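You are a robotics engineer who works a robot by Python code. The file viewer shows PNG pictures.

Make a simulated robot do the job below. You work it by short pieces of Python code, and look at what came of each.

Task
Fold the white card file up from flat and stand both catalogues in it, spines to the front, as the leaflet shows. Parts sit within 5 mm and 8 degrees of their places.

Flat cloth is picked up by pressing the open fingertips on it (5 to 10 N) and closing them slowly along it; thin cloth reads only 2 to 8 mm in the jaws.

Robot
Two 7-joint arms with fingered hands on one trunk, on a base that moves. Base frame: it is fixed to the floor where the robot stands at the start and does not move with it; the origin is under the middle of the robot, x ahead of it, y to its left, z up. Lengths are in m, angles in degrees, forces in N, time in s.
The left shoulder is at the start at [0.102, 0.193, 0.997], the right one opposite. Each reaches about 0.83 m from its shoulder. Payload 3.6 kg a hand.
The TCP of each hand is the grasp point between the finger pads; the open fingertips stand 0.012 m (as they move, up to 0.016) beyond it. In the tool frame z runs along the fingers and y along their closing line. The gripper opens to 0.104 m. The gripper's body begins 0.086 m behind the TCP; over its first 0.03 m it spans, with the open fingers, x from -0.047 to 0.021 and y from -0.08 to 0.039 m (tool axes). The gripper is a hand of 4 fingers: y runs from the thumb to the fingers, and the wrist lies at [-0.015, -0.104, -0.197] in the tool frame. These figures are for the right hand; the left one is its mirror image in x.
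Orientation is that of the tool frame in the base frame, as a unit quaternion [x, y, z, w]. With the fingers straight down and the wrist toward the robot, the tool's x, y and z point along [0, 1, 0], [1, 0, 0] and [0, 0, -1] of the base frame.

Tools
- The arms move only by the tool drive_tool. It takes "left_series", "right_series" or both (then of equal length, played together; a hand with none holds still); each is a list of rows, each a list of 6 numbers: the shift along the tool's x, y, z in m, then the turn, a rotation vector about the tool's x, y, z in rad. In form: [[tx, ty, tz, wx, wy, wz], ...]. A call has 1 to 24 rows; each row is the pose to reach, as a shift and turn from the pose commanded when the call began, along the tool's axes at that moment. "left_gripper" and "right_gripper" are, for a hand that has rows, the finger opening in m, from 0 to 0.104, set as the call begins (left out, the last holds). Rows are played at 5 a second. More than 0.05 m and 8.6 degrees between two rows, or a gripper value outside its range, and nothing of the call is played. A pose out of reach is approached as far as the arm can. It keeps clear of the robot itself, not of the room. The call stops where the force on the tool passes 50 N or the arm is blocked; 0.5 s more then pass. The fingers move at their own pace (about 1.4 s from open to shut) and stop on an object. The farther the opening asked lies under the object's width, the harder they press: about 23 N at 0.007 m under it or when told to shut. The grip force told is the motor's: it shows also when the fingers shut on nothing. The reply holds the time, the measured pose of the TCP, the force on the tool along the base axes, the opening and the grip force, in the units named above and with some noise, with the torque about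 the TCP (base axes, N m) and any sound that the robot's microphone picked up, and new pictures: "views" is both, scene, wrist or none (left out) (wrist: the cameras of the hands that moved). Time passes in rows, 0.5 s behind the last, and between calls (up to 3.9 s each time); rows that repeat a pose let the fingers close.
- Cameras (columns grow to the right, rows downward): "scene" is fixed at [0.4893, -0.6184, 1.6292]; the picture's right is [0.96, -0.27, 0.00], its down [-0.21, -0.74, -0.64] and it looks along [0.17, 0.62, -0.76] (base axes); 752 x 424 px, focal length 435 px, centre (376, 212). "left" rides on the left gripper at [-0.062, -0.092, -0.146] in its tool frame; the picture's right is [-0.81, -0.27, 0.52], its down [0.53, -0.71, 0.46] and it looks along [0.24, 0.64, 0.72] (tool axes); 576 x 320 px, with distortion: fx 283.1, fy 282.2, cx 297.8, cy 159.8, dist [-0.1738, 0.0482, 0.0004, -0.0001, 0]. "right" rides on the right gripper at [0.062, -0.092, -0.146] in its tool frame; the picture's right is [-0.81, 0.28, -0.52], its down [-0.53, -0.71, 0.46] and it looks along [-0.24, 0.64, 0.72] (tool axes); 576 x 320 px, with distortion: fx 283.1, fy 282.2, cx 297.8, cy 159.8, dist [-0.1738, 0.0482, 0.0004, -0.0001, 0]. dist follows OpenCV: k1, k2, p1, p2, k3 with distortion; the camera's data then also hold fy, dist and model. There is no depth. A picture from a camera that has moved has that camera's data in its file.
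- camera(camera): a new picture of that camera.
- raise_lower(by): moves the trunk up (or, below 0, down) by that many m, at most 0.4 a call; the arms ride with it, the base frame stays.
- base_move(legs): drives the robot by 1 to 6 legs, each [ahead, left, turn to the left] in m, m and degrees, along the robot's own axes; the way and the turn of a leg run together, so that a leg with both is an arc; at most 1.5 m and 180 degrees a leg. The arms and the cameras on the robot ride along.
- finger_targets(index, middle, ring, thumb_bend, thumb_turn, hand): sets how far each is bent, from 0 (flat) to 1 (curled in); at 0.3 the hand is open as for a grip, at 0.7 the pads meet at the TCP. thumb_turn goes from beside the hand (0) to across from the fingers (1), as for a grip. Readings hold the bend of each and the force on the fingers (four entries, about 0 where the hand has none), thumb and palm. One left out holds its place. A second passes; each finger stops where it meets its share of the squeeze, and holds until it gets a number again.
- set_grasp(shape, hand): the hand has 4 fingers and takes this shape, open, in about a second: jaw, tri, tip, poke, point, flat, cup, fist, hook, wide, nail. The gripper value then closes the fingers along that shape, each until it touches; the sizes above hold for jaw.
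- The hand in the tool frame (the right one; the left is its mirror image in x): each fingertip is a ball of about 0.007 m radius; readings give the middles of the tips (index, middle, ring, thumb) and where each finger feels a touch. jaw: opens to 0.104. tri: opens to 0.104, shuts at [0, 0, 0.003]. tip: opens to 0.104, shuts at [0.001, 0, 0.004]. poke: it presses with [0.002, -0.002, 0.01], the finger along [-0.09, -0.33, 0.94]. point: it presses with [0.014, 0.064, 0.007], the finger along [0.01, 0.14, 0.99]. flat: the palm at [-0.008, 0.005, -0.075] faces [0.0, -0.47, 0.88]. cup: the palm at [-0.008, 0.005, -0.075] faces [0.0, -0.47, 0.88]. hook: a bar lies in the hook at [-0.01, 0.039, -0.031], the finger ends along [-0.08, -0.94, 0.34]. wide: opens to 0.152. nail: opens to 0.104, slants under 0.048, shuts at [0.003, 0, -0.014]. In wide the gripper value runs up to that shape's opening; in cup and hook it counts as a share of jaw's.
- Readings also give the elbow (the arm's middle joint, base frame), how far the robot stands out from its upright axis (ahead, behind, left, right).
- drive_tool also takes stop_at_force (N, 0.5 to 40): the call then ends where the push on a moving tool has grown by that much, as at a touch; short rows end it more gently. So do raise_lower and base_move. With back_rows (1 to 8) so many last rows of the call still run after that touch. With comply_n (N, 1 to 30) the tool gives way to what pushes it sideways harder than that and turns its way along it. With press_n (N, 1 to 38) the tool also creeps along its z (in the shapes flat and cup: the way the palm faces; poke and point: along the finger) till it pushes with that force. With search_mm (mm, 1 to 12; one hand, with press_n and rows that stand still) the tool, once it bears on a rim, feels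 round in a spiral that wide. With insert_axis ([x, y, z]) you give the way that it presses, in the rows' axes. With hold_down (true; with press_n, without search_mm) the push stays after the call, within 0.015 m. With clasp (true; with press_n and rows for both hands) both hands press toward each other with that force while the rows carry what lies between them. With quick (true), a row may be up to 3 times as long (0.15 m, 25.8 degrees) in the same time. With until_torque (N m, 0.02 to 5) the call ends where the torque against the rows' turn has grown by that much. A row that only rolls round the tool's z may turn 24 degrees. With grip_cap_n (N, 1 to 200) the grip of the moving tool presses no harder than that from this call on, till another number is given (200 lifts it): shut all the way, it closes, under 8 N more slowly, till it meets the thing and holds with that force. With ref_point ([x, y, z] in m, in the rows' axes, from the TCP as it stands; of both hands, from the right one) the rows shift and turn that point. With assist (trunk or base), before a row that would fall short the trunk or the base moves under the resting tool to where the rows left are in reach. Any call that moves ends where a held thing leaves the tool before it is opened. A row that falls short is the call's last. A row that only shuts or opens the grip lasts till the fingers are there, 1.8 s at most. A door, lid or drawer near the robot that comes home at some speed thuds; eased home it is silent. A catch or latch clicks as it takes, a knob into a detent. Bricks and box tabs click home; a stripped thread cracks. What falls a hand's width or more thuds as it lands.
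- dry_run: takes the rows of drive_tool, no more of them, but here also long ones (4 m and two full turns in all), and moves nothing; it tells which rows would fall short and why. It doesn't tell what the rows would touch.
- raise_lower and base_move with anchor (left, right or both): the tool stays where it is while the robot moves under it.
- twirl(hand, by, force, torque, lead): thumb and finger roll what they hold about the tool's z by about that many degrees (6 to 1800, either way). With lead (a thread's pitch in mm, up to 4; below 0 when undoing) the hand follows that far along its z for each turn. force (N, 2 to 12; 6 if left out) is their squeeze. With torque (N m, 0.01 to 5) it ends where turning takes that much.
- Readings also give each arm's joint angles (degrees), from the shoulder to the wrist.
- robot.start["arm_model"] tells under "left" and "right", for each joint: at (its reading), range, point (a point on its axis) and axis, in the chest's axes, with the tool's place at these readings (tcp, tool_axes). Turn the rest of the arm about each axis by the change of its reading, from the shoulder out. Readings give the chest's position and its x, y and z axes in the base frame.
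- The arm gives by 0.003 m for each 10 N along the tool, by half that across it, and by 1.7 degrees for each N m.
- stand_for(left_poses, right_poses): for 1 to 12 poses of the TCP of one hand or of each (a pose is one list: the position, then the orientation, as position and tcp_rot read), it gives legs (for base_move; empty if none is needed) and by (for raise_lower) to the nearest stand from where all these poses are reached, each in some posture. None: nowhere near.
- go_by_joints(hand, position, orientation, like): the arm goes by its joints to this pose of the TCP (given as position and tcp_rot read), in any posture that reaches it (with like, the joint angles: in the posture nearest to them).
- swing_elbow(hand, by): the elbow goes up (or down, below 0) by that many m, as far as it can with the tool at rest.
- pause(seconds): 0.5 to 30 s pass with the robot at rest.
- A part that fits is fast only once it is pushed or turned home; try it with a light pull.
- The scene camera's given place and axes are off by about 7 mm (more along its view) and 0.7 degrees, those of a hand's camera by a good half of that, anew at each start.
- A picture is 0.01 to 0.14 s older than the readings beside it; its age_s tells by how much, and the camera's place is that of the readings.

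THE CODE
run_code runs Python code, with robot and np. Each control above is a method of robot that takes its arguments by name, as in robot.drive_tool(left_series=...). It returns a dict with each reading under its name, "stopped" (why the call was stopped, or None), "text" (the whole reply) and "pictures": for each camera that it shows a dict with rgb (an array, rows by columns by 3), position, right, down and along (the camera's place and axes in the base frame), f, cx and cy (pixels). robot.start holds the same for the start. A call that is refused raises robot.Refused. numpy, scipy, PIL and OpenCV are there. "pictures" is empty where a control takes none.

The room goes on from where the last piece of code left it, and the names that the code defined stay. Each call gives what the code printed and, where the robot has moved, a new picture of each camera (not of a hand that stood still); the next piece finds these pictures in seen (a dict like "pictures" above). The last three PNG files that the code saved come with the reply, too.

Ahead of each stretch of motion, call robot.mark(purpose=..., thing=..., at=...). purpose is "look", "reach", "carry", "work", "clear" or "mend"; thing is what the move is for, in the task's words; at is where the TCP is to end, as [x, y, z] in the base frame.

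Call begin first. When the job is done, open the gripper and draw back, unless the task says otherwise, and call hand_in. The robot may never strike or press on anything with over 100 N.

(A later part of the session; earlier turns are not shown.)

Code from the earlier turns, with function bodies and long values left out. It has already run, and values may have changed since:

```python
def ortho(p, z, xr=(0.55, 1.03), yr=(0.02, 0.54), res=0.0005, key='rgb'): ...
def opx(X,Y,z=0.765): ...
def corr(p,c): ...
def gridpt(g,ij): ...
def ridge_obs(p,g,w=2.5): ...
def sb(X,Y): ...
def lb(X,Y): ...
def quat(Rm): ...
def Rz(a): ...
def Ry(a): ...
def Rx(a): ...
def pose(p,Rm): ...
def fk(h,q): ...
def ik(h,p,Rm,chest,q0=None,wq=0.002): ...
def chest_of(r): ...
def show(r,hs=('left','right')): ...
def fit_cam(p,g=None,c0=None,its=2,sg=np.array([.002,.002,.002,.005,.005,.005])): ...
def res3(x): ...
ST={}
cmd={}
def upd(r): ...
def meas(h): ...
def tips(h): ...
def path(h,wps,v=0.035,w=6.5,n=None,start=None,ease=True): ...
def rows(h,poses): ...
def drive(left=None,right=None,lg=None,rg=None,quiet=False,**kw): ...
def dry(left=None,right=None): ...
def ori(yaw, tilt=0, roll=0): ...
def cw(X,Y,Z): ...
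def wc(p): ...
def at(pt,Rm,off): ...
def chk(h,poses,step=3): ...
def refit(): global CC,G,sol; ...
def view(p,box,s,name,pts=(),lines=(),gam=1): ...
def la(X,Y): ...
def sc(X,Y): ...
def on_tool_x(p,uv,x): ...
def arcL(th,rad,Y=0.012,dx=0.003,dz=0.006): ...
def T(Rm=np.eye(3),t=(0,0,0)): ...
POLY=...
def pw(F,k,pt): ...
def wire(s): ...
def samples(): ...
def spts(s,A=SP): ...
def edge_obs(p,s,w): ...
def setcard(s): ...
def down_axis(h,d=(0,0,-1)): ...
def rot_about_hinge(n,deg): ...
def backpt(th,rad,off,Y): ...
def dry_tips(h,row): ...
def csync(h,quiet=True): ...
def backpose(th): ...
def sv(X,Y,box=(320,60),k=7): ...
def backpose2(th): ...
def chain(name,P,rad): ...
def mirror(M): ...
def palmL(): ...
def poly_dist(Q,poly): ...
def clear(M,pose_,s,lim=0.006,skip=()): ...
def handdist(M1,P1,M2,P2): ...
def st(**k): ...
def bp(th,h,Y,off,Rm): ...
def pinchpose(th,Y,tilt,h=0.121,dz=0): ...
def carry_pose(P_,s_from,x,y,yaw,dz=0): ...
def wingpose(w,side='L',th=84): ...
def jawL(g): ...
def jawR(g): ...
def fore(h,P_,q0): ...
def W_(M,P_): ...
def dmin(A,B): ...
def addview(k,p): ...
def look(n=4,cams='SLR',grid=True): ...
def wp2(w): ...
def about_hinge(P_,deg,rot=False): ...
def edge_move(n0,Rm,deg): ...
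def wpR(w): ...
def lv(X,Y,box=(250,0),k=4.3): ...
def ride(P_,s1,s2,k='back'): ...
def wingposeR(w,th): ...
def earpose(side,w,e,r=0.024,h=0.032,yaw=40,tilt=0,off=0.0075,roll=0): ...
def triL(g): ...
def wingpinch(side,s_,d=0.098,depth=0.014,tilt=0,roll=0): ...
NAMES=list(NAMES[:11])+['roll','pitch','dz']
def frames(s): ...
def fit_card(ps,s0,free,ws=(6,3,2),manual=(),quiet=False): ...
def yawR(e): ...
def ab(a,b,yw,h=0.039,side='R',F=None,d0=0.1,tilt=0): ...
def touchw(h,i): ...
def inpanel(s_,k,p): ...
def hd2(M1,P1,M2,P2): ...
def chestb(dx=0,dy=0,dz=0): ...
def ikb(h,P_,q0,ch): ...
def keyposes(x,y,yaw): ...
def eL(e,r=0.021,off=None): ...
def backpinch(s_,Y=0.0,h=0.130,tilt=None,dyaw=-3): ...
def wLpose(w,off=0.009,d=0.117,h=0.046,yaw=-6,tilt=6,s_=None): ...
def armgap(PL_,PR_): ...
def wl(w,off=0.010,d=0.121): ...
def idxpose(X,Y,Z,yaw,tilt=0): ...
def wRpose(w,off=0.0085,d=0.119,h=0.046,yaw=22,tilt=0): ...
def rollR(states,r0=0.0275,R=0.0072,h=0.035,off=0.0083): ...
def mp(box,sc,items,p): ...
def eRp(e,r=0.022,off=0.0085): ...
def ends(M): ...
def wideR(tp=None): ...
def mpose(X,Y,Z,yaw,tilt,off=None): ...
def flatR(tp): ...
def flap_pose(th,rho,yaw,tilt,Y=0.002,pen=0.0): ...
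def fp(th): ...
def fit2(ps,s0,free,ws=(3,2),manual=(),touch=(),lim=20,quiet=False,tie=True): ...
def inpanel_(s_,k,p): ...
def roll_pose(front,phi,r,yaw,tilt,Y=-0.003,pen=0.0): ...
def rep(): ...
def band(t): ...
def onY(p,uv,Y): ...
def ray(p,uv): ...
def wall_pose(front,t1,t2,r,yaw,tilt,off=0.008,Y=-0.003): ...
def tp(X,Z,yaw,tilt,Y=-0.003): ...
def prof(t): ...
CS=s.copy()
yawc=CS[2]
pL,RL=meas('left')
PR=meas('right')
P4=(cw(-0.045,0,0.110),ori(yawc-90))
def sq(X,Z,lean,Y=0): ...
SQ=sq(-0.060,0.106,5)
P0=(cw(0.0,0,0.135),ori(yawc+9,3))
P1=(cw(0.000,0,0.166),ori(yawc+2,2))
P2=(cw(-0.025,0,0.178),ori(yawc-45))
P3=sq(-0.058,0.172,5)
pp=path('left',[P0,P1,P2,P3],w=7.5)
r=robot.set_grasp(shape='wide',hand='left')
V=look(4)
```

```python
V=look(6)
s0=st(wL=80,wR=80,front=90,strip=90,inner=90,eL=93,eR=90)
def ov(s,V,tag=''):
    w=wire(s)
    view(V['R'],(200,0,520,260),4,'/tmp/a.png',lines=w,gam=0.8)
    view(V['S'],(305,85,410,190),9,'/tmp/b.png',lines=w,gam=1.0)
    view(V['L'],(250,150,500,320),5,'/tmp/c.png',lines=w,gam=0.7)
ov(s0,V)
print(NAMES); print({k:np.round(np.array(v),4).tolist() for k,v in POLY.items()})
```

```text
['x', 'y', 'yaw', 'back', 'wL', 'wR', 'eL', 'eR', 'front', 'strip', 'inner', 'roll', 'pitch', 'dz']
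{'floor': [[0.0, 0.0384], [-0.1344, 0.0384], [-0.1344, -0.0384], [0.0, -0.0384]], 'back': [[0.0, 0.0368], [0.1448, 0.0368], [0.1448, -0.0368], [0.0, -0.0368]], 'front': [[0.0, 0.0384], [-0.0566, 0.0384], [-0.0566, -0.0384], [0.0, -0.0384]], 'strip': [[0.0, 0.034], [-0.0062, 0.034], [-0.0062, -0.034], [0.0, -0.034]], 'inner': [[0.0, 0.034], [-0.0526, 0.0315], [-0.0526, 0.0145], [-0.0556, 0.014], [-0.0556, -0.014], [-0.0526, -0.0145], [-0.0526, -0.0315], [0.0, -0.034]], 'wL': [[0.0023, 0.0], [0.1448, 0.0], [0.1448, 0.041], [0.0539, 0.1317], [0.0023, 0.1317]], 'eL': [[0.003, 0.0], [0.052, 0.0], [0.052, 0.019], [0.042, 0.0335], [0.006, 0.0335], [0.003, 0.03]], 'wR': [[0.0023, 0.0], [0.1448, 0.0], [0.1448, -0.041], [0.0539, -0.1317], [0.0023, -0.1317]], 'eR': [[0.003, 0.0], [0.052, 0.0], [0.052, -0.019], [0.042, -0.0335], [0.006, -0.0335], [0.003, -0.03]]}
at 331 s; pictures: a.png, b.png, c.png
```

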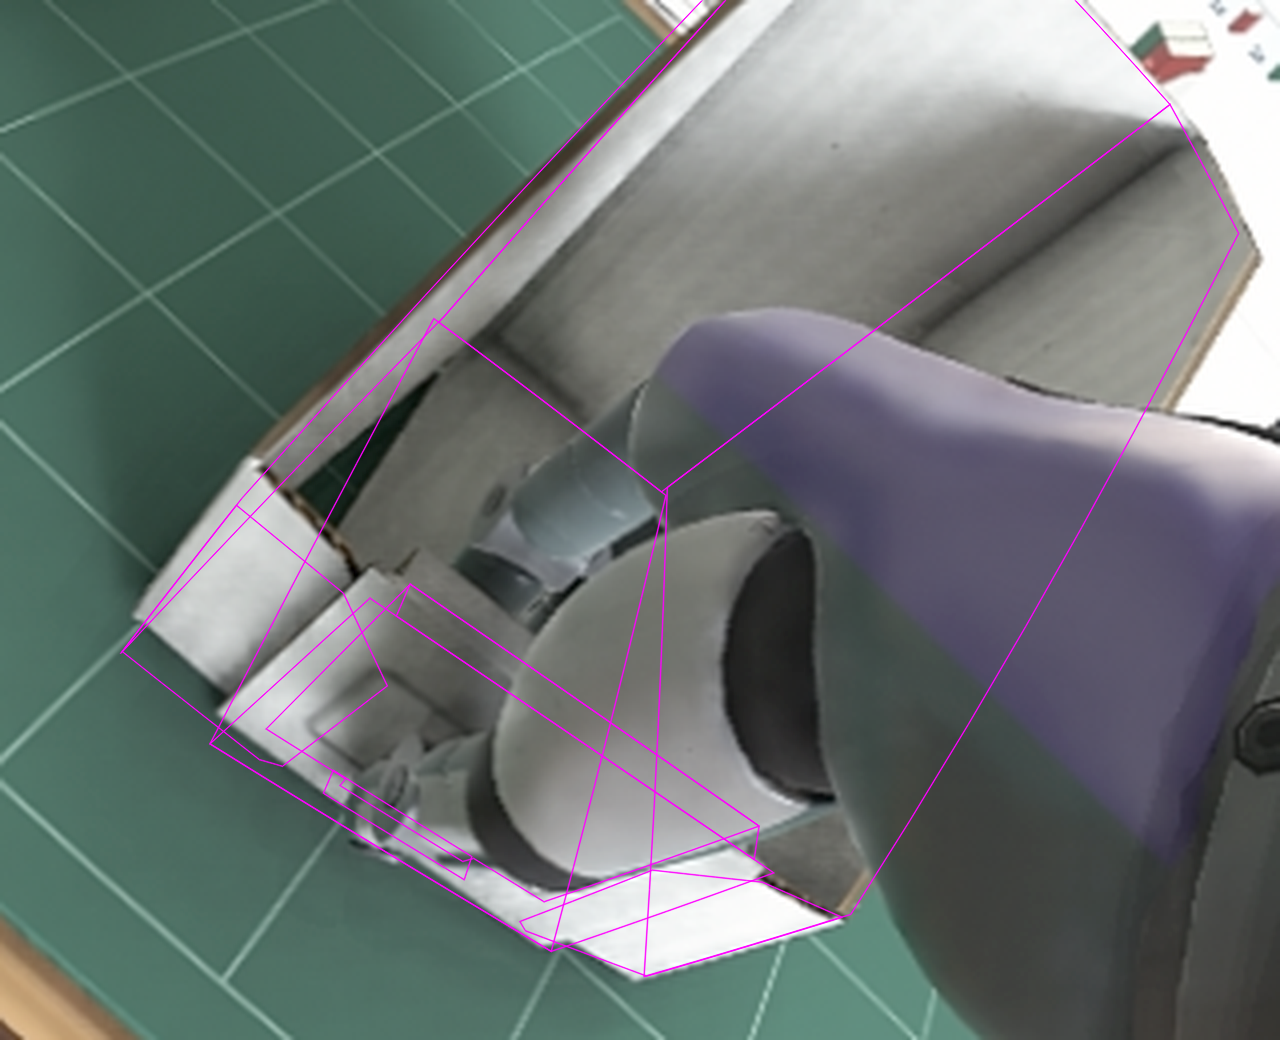

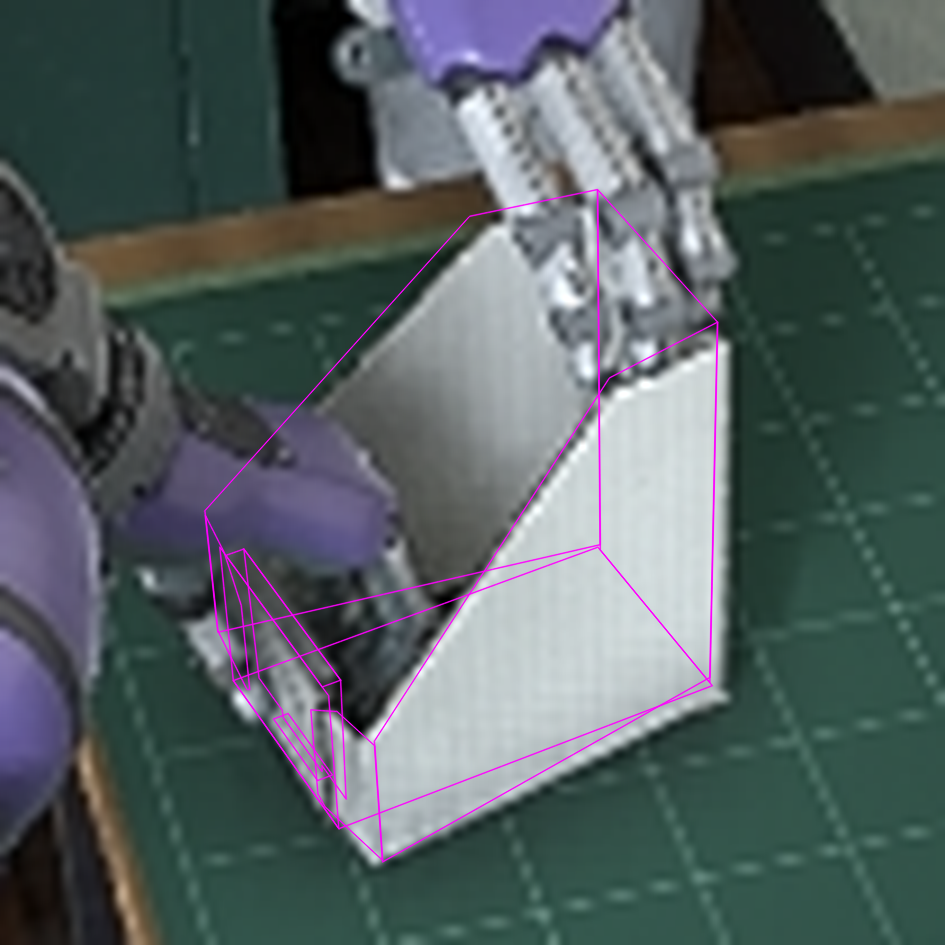

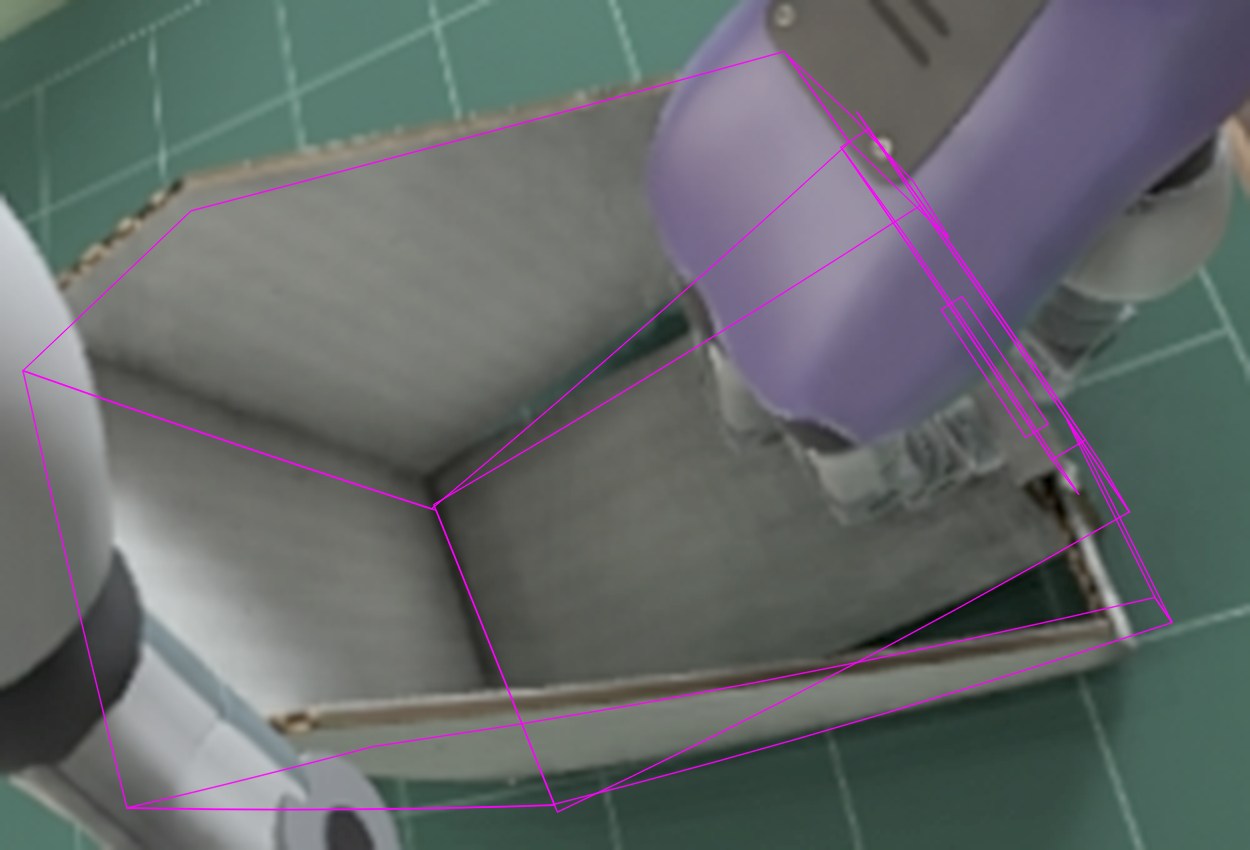

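```python
man=mp((200,0),4,[('back',(0.1448,-0.0368),(1203,138)),('wR',(0.1448,-0.041),(1258,257)),('wR',(0.0539,-0.1317),(846,914)),('wR',(0.0023,-0.1317),(640,977)),
   ('wL',(0.0539,0.1317),(258,460)),('wL',(0.0023,0.1317),(138,614)),('floor',(-0.1344,0.0384),(220,712)),('front',(-0.0566,0.0384),(372,570))],V['R'])
man+=mp((305,85),9,[('back',(0.1448,-0.0368),(728,338)),('wR',(0.1448,-0.041),(612,393)),('wR',(0.0539,-0.1317),(372,742)),('wR',(0.0023,-0.1317),(378,860))],V['S'])
man+=mp((250,150),5,[('wR',(0.1448,-0.041),(185,182)),('wL',(0.1448,0.041),(318,716)),('wL',(0.0539,0.1317),(1122,628))],V['L'])
s1=fit2([],s0,['x','y','yaw','back','wL','wR','front'],manual=man,tie=False)
s1=s1[0] if isinstance(s1,tuple) else s1
print(np.round(s1,4)); ov(s1,V)
```

```text
fit {'x': 0.7653, 'y': 0.2948, 'yaw': 9.3, 'back': 90.3, 'wL': 79.9, 'wR': 79.9, 'front': 87.7} [] med 0.28
[7.65300e-01 2.94800e-01 9.34780e+00 9.03212e+01 7.98937e+01 7.98759e+01
 9.30000e+01 9.00000e+01 8.76524e+01 9.00000e+01 9.00000e+01 3.40000e-03
 0.00000e+00 0.00000e+00]
at 331 s; pictures: a.png, b.png, c.png
```

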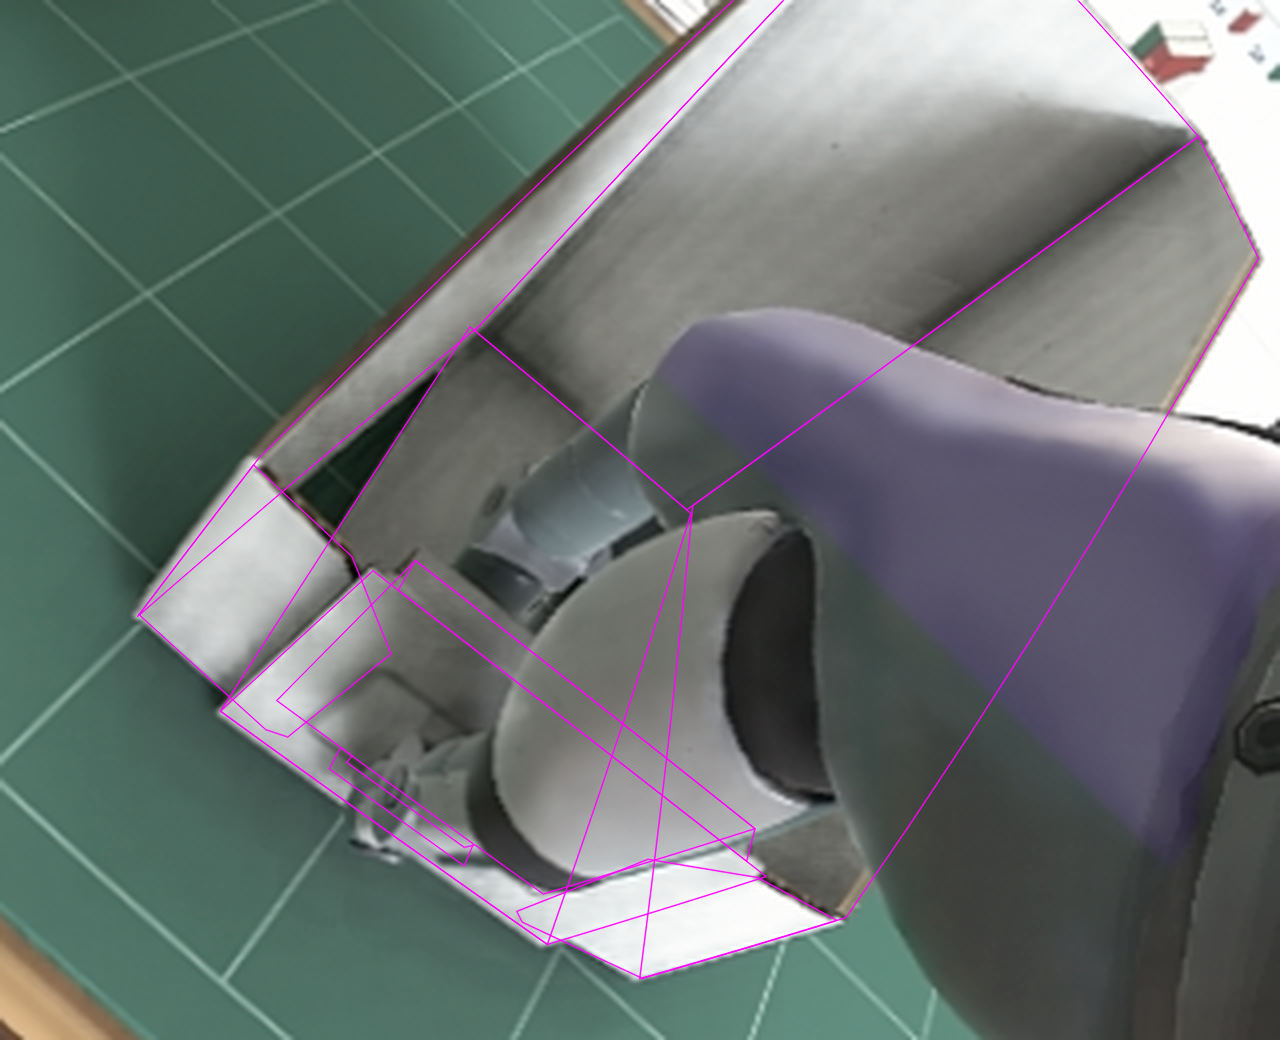

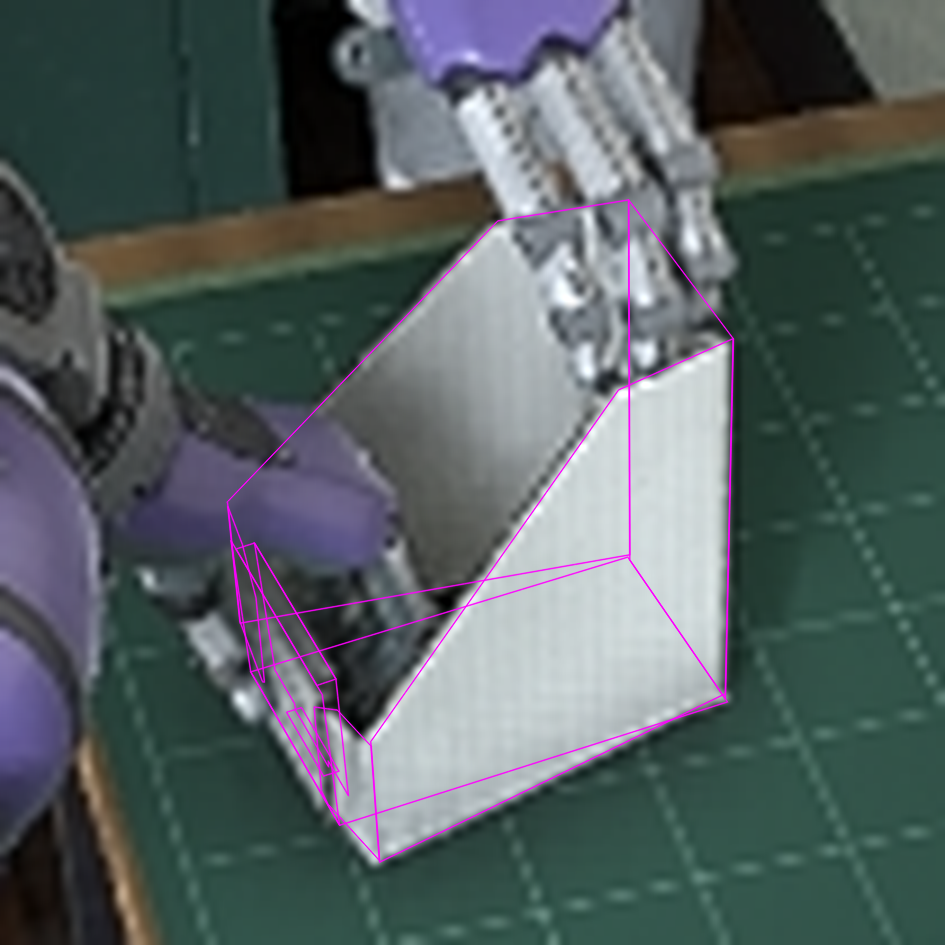

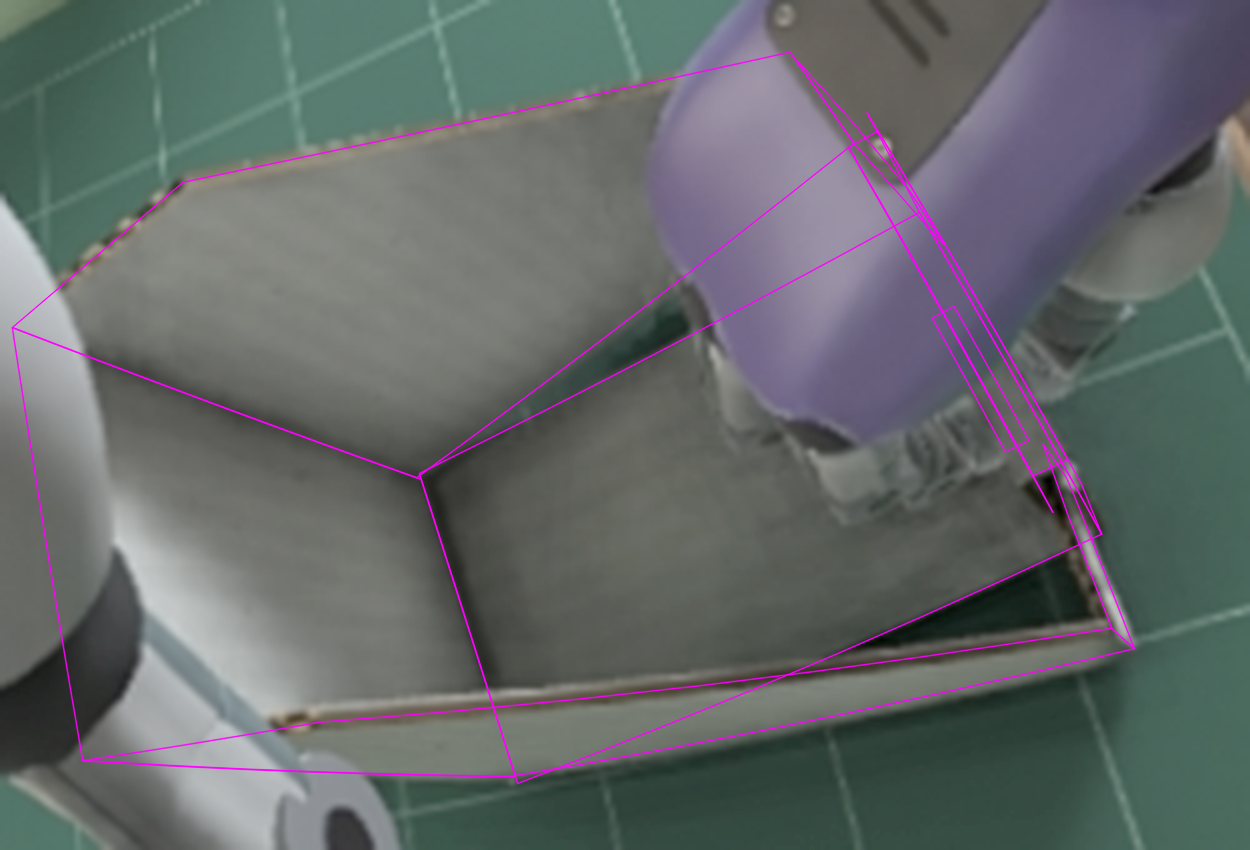

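```python
CS=s1.copy(); setcard(CS); yawc=CS[2]
dX=Rz(yawc)@np.array([1,0,0.]); dY=Rz(yawc)@np.array([0,1,0.])
SQ=sq(-0.060,0.105,5)
PR=meas('right')
print(wc(PR[0]).round(4), clear(jawR(0.013),PR,st(wL=90.5,wR=90.5),0.004,skip=('front','strip','inner','eL','eR')))
pp=path('left',[sq(-0.060,0.145,5),SQ],v=0.022)
print(len(pp),[armgap(q,PR) for q in pp], clear(jawL(0.116),SQ,CS,0.008))
robot.mark(purpose='reach',thing='both wings of the card file',at=SQ[0].round(4).tolist())
r=drive(left=pp,right=[cmd['right']]*len(pp),lg=0.118,grip_cap_n=4); rep()
print(wc(meas('left')[0]).round(4), ST['left_fingertips'])
```

```text
[-0.146   0.0049  0.0215] {'palm0-wR': 0.8}
4 [78, 74, 68, 65] {'ring0-wR': 2.5, 'ring1-wR': 3.8, 'idx1-wR': 6.3, 'idx2-wR': 7.6, 'mid0-wR': 7.8}
t 332.6 stopped None []
left [0.7057, 0.2854, 0.8693] F [-0.4, 0.0, -0.5] gap 0.1183 grip 0.0 ff [0.0, 0.1, 0.0, 0.1, 0.0, 0.0] q [99.1, 23.3, -58.1, 73.8, 82.9, -72.5, -41.7] elb [0.4563, 0.5534, 1.0091]
right [0.6202, 0.2762, 0.7844] F [1.1, 0.5, 2.3] gap 0.0144 grip 4.1 ff [1.3, 0.2, 1.1, 0.1, 1.3, 0.0] q [92.5, 24.3, -77.9, 104.6, -146.2, 79.5, -117.1] elb [0.4396, -0.0351, 0.9723]
  err mm [-0.4  0.3 -0.2] deg 0.3
  err mm [1.  1.2 0.3] deg 0.3
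["left joints allow a turn about the tool's z of: [50.0, -110.0]", "right joints allow a turn about the tool's z of: [80.0, -40.0]", 'stops so far: 1, the hardest at 50 N']
FL [-0.4  0.1 -0.5] FR [1.2 0.3 2.3] ff [1.3, 0.2, 1.1, 0.1, 1.3, 0.0] gap 0.0144
[[-0.1243, 0.0138, 0.0155], [-0.1222, -0.0034, 0.0157], [-0.1236, -0.0214, 0.0203], [-0.1451, 0.0055, 0.0184]] [[0.0066, 0.0228, 0.0032], [-0.0107, 0.0234, 0.003], [-0.0285, 0.0201, -0.0014], [0.0002, 0.0012, 0.0014]]
[]
[-0.0604  0.0004  0.1048] [[-0.0054, 0.0653, -0.0015], [0.0099, 0.0659, -0.0001], [0.0269, 0.0668, -0.0043], [-0.0002, -0.066, -0.0019]]
at 333 s; pictures: scene, left
```

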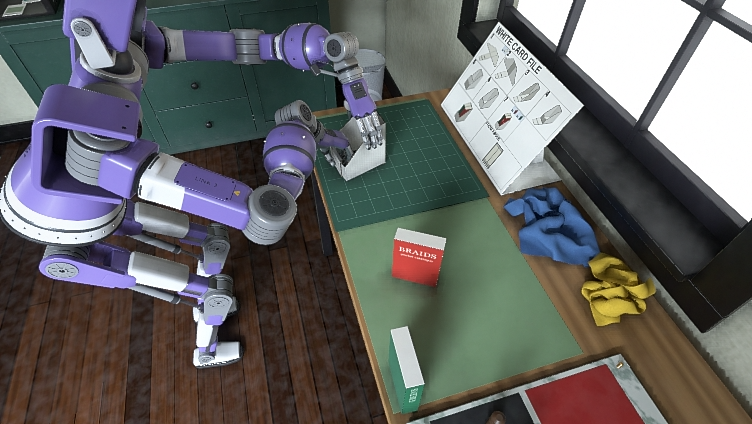

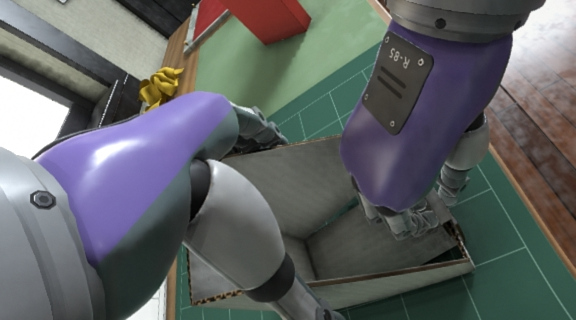

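```python
robot.mark(purpose='work',thing='wings and ears of the card file',at=SQ[0].round(4).tolist())
r=drive(left=[cmd['left']]*6,lg=0.070,grip_cap_n=7); rep()
print([wc(t).round(4).tolist() for t in tips('left')], ST['left_finger forces'])
V=look(4)
ov(st(wL=90,wR=90,eL=90,eR=90),V)
```

```text
t 334.9 stopped None []
left [0.7046, 0.2834, 0.8706] F [-1.2, -3.0, 2.6] gap 0.0903 grip 6.7 ff [5.1, 2.2, 0.5, 0.0, 4.5, 0.0] q [99.1, 23.3, -58.0, 73.9, 83.0, -72.5, -41.4] elb [0.456, 0.5517, 1.0095]
  err mm [-1.5 -1.7  1.1] deg 0.3
["left joints allow a turn about the tool's z of: [50.0, -110.0]", 'stops so far: 1, the hardest at 50 N']
FL [-1.7 -2.8  2.6] FR [1.6 0.6 0.9] ff [1.3, 0.3, 0.7, 0.1, 0.9, 0.0] gap 0.0149
[[-0.1238, 0.0136, 0.015], [-0.1224, -0.0035, 0.0154], [-0.1247, -0.0209, 0.0181], [-0.1454, 0.0054, 0.0181]] [[0.0064, 0.0235, 0.0033], [-0.0107, 0.0234, 0.003], [-0.0279, 0.0194, 0.0006], [0.0002, 0.0012, 0.0014]]
[]
[[-0.067, -0.0565, 0.1019], [-0.0501, -0.0491, 0.1031], [-0.0346, -0.0478, 0.1083], [-0.062, 0.0491, 0.1017]] [5.1, 2.2, 0.5, 0.0, 4.5, 0.0]
at 335 s; pictures: scene, left, a.png, b.png, c.png
```

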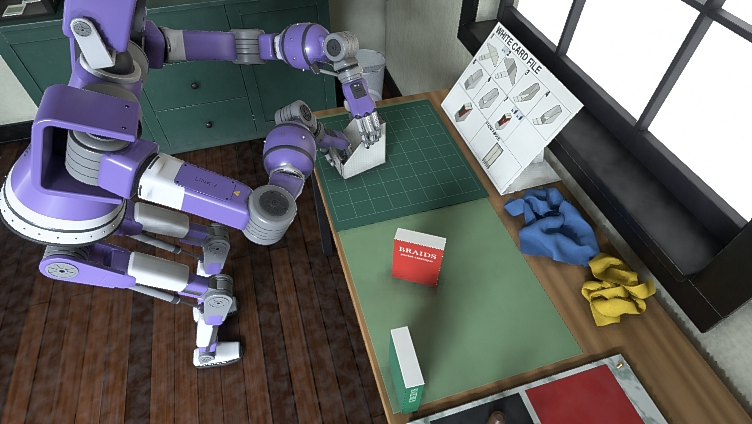

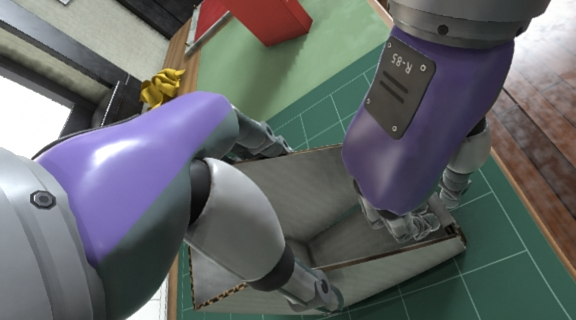

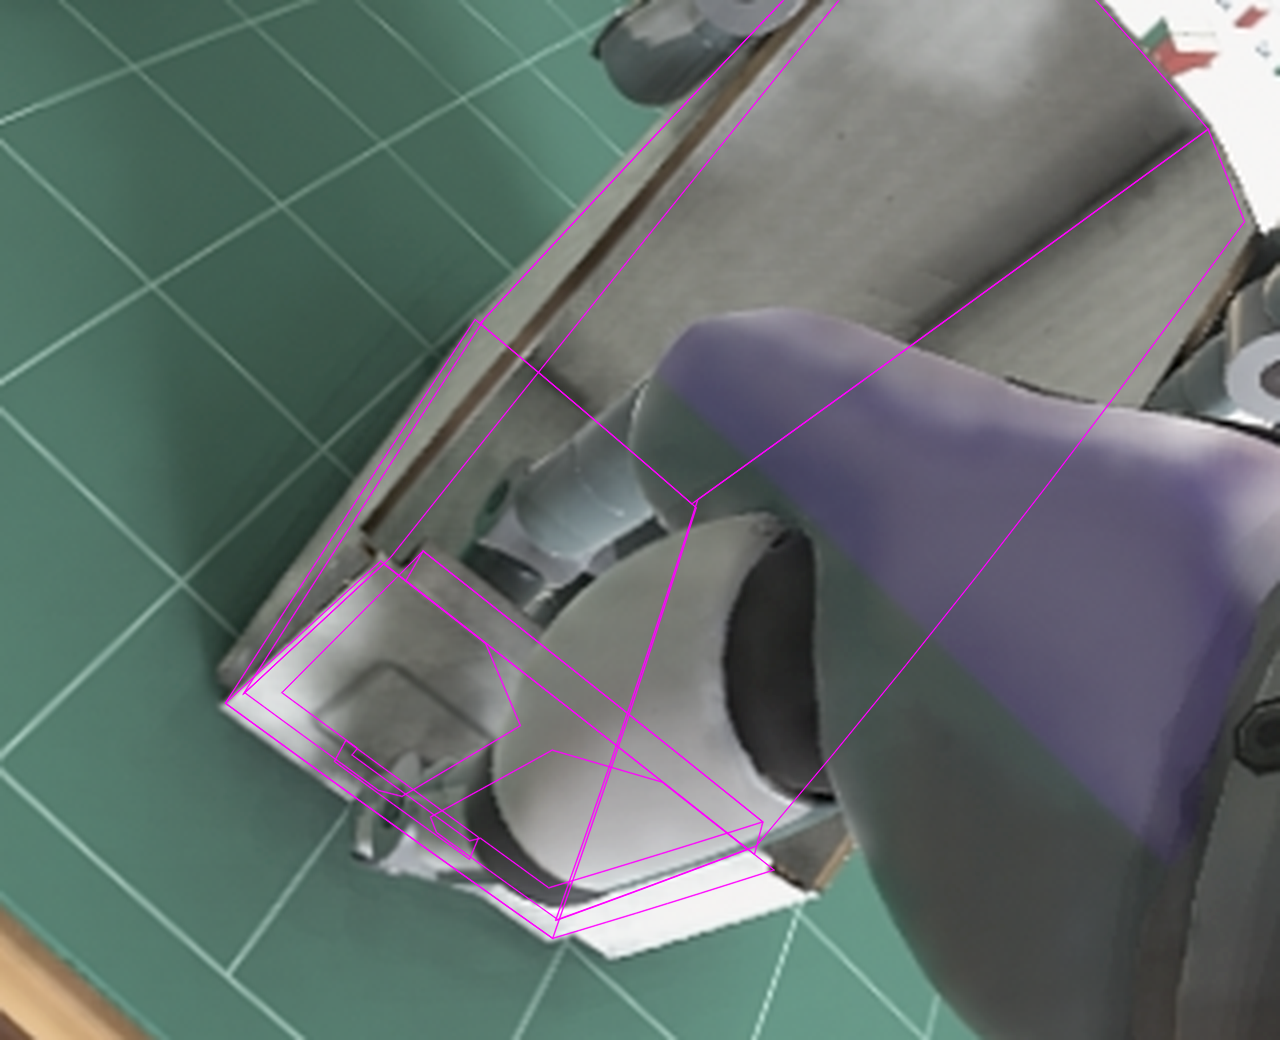

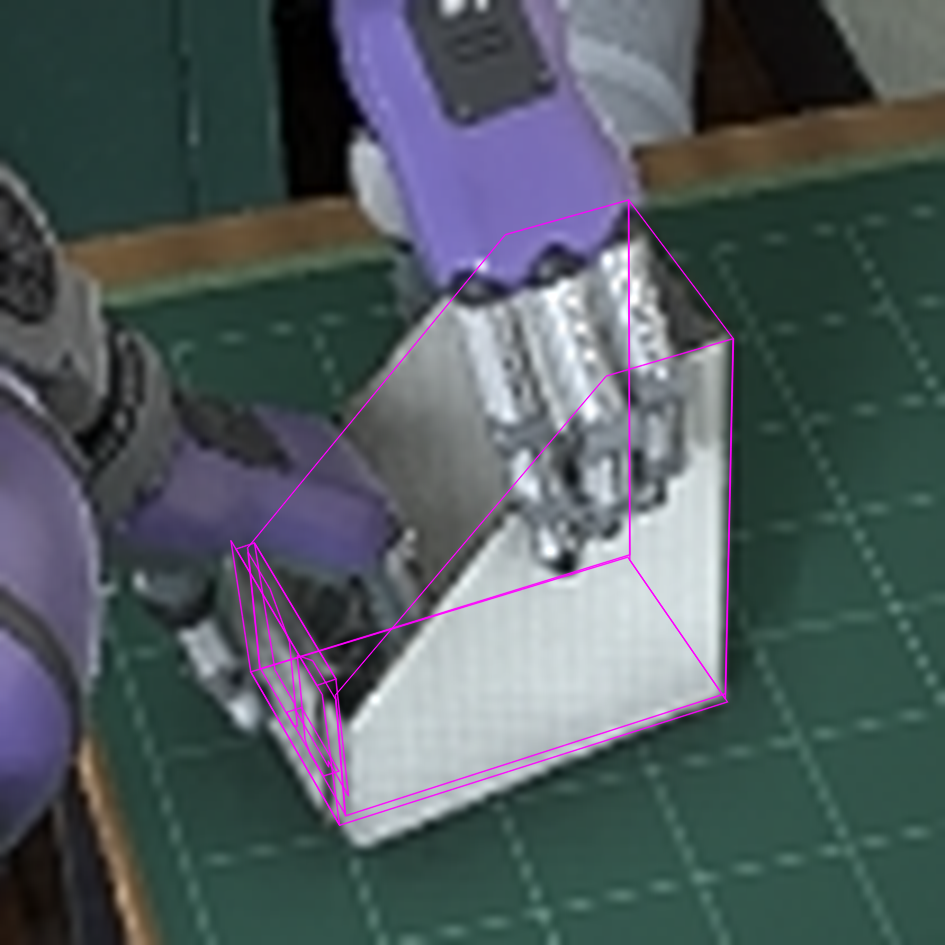

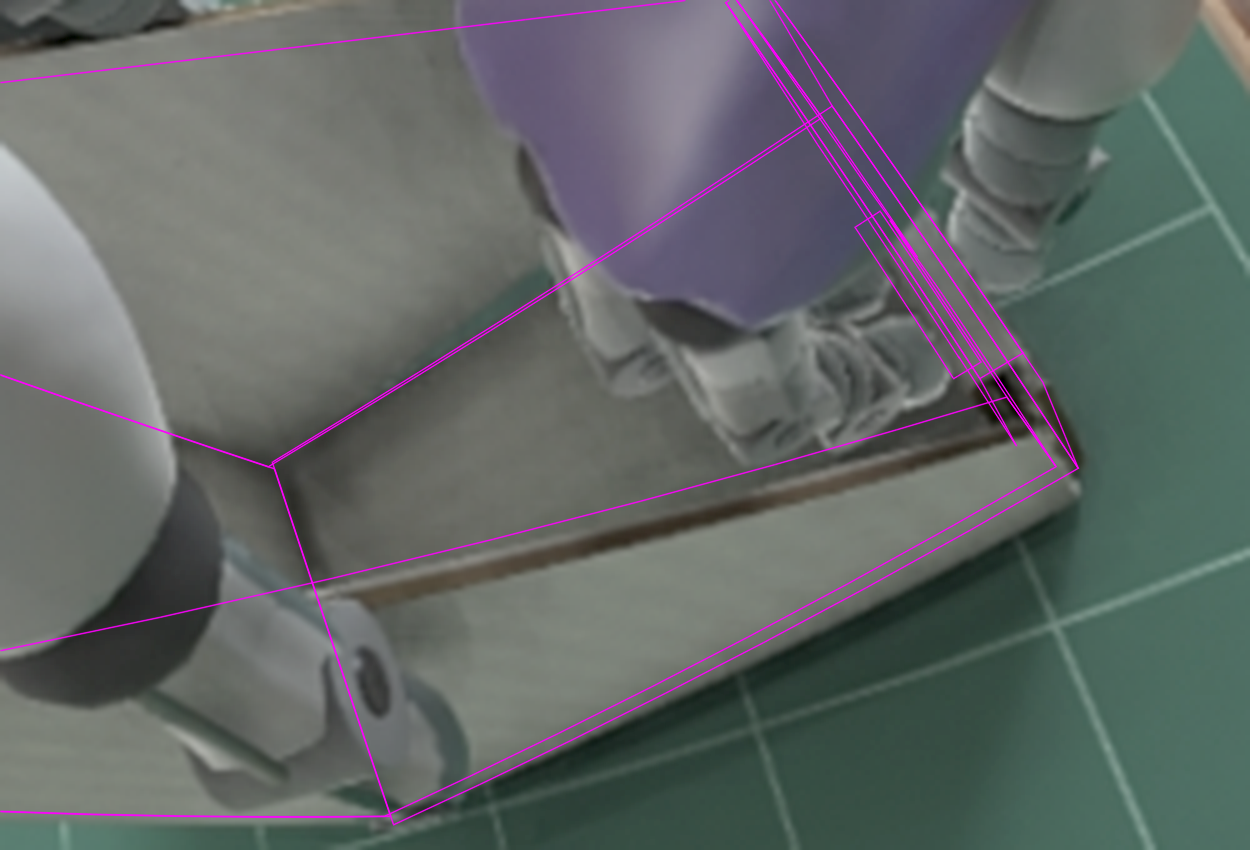

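```python
print(ST['left_touch'], ST['left_fingertips'], ST['left_bend'])
print([None if touchw('left',i) is None else wc(touchw('left',i)).round(4).tolist() for i in range(4)])
print(ST['right_touch'], ST['right_finger forces'], ST['right_ft_force'], ST['right_ft_torque'])
V=look(8)
view(V['S'],(315,105,395,185),12,'/tmp/b.png',gam=1.0)
view(V['R'],(320,170,440,260),10,'/tmp/a.png',gam=1.3)
view(V['L'],(200,100,400,220),6,'/tmp/c.png',gam=0.8)
```

```text
[[-0.0059, 0.0444, -0.0144], [0.0114, 0.0422, 0.0038], [0.0272, 0.0408, 0.0003], [-0.0009, -0.0419, -0.0204]] [[-0.0058, 0.0551, 0.0038], [0.0111, 0.0478, 0.004], [0.027, 0.0465, 0.0002], [-0.0003, -0.0505, 0.0043]] [0.33, 0.39, 0.4, 0.35, 0.98]
[[-0.0687, -0.0458, 0.12], [-0.0499, -0.0435, 0.1034], [-0.0345, -0.0421, 0.1082], [-0.0647, 0.0405, 0.1263]]
[[0.0077, 0.0179, 0.0042], None, [-0.0267, 0.0137, -0.0002], [0.0006, 0.0082, 0.0017]] [1.3, 0.3, 0.7, 0.1, 0.9, 0.0] [1.5, 0.9, 0.9] [0.0, -0.03, 0.0]
at 335 s; pictures: b.png, a.png, c.png
```

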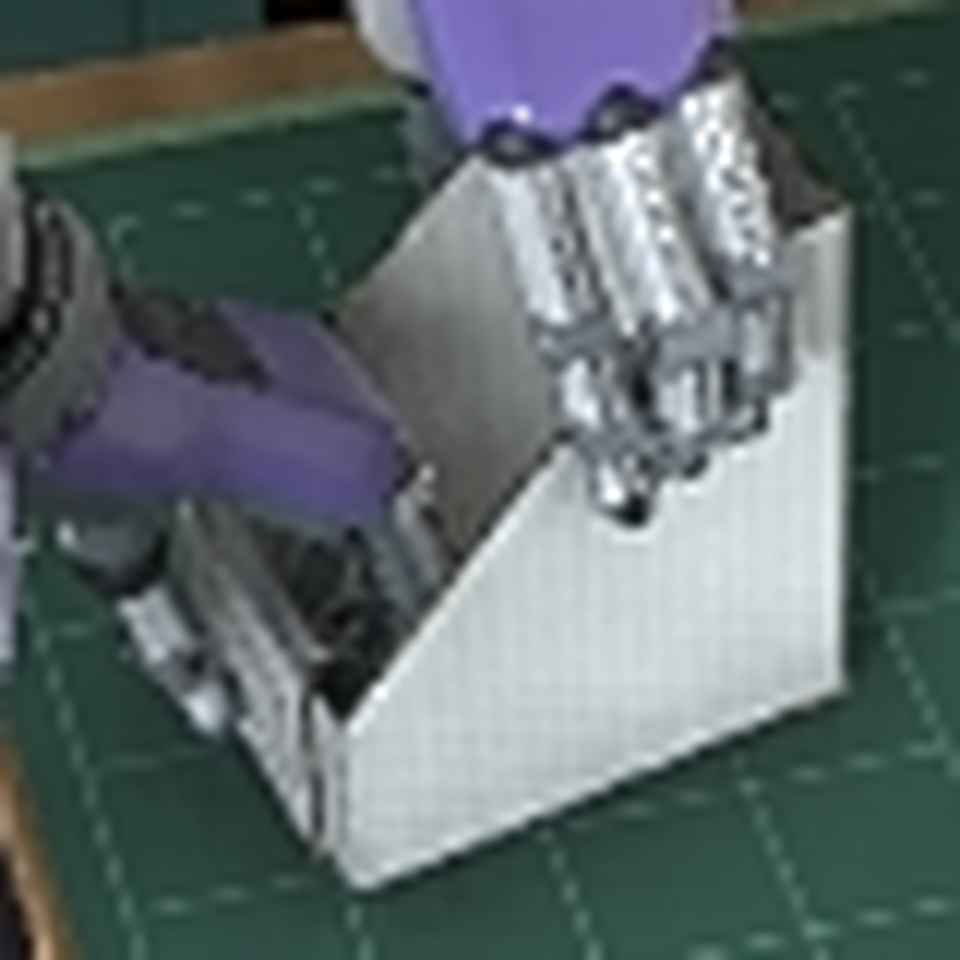

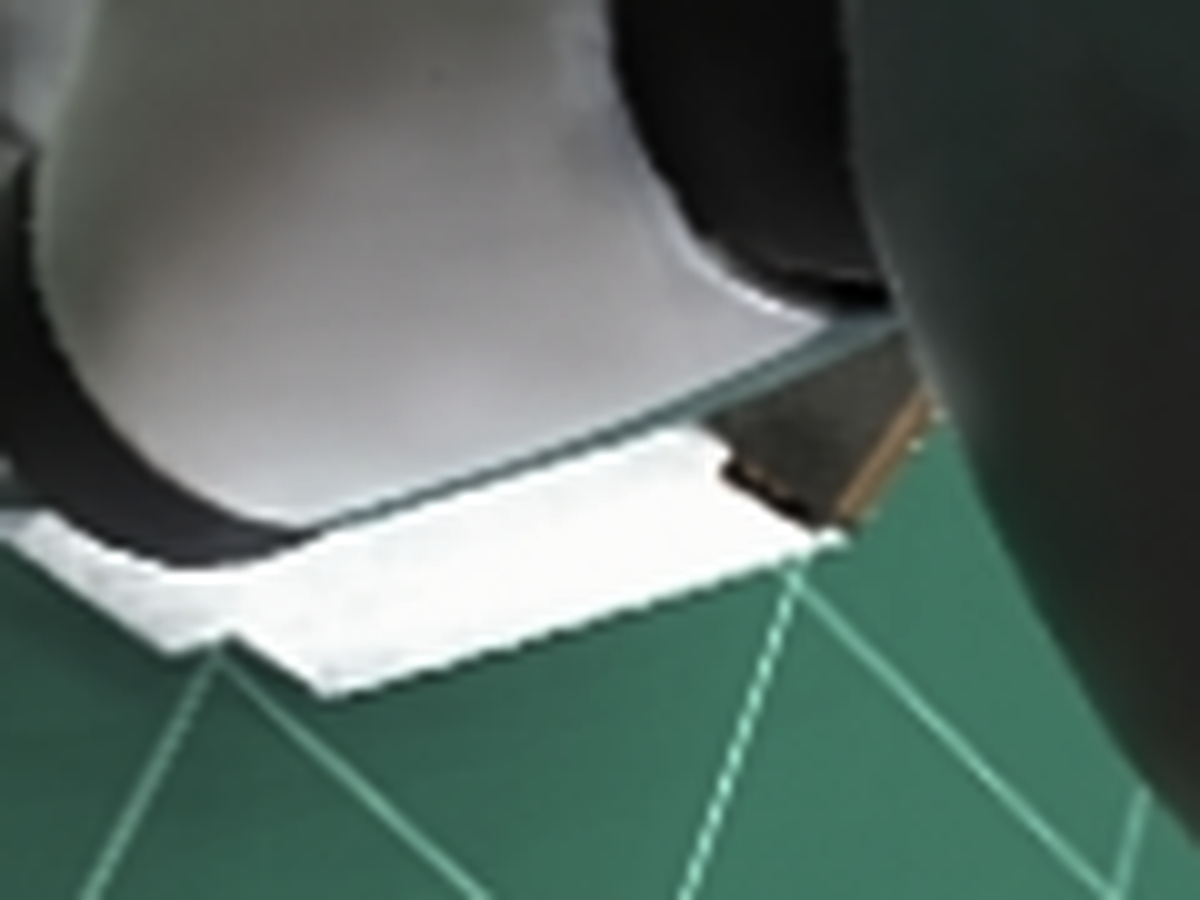

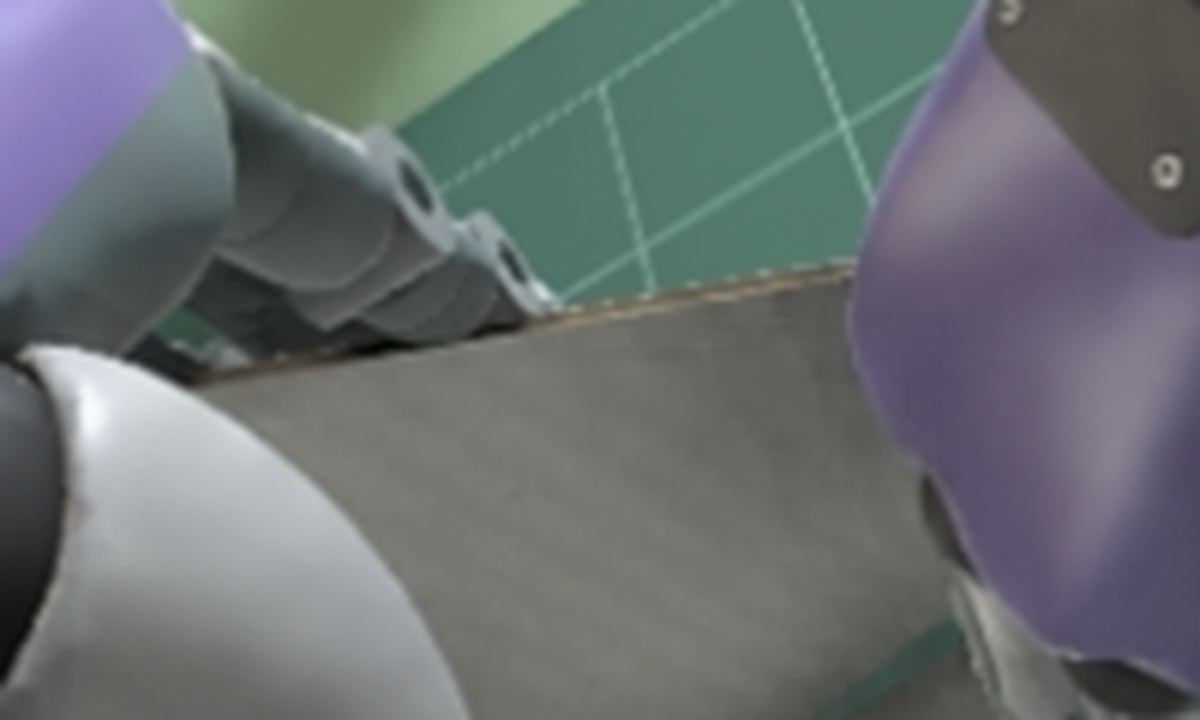

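```python
p0,R0=cmd['left']
pp=[(p0+np.array([0,0,dz]),R0) for dz in (0.001,0.002,0.0025,0.0025,0.0025,0.0025,0.0025)]
r=drive(left=pp,lg=0.068,grip_cap_n=15); rep()
print(ST['left_finger forces'],[None if touchw('left',i) is None else wc(touchw('left',i)).round(4).tolist() for i in range(4)])
V=look(4)
ov(st(wL=90,wR=90,eL=90,eR=90),V)
```

```text
t 336.3 stopped None []
left [0.7054, 0.2848, 0.8728] F [-1.6, 0.3, 0.6] gap 0.0873 grip 15.2 ff [2.0, 5.1, 2.6, 0.1, 11.0, 0.0] q [99.4, 23.2, -58.0, 73.7, 83.0, -72.8, -41.7] elb [0.4593, 0.5526, 1.0115]
  err mm [-0.7 -0.3  0.8] deg 0.1
["left joints allow a turn about the tool's z of: [50.0, -110.0]", 'stops so far: 1, the hardest at 50 N']
FL [-1.5  0.6  0.6] FR [ 0.9 -0.3  0.1] ff [1.2, 0.2, 0.7, 0.0, 0.8, 0.0] gap 0.0149
[[-0.1238, 0.0134, 0.015], [-0.1223, -0.0037, 0.0154], [-0.1228, -0.0212, 0.0183], [-0.1453, 0.0052, 0.0181]] [[0.0064, 0.0235, 0.0033], [-0.0107, 0.0234, 0.003], [-0.0281, 0.0212, 0.0003], [0.0002, 0.0012, 0.0014]]
[]
[2.0, 5.1, 2.6, 0.1, 11.0, 0.0] [[-0.0681, -0.0395, 0.1212], [-0.0499, -0.0384, 0.1053], [-0.0331, -0.0397, 0.1109], [-0.0636, 0.0361, 0.1276]]
at 336 s; pictures: scene, a.png, b.png, c.png
```

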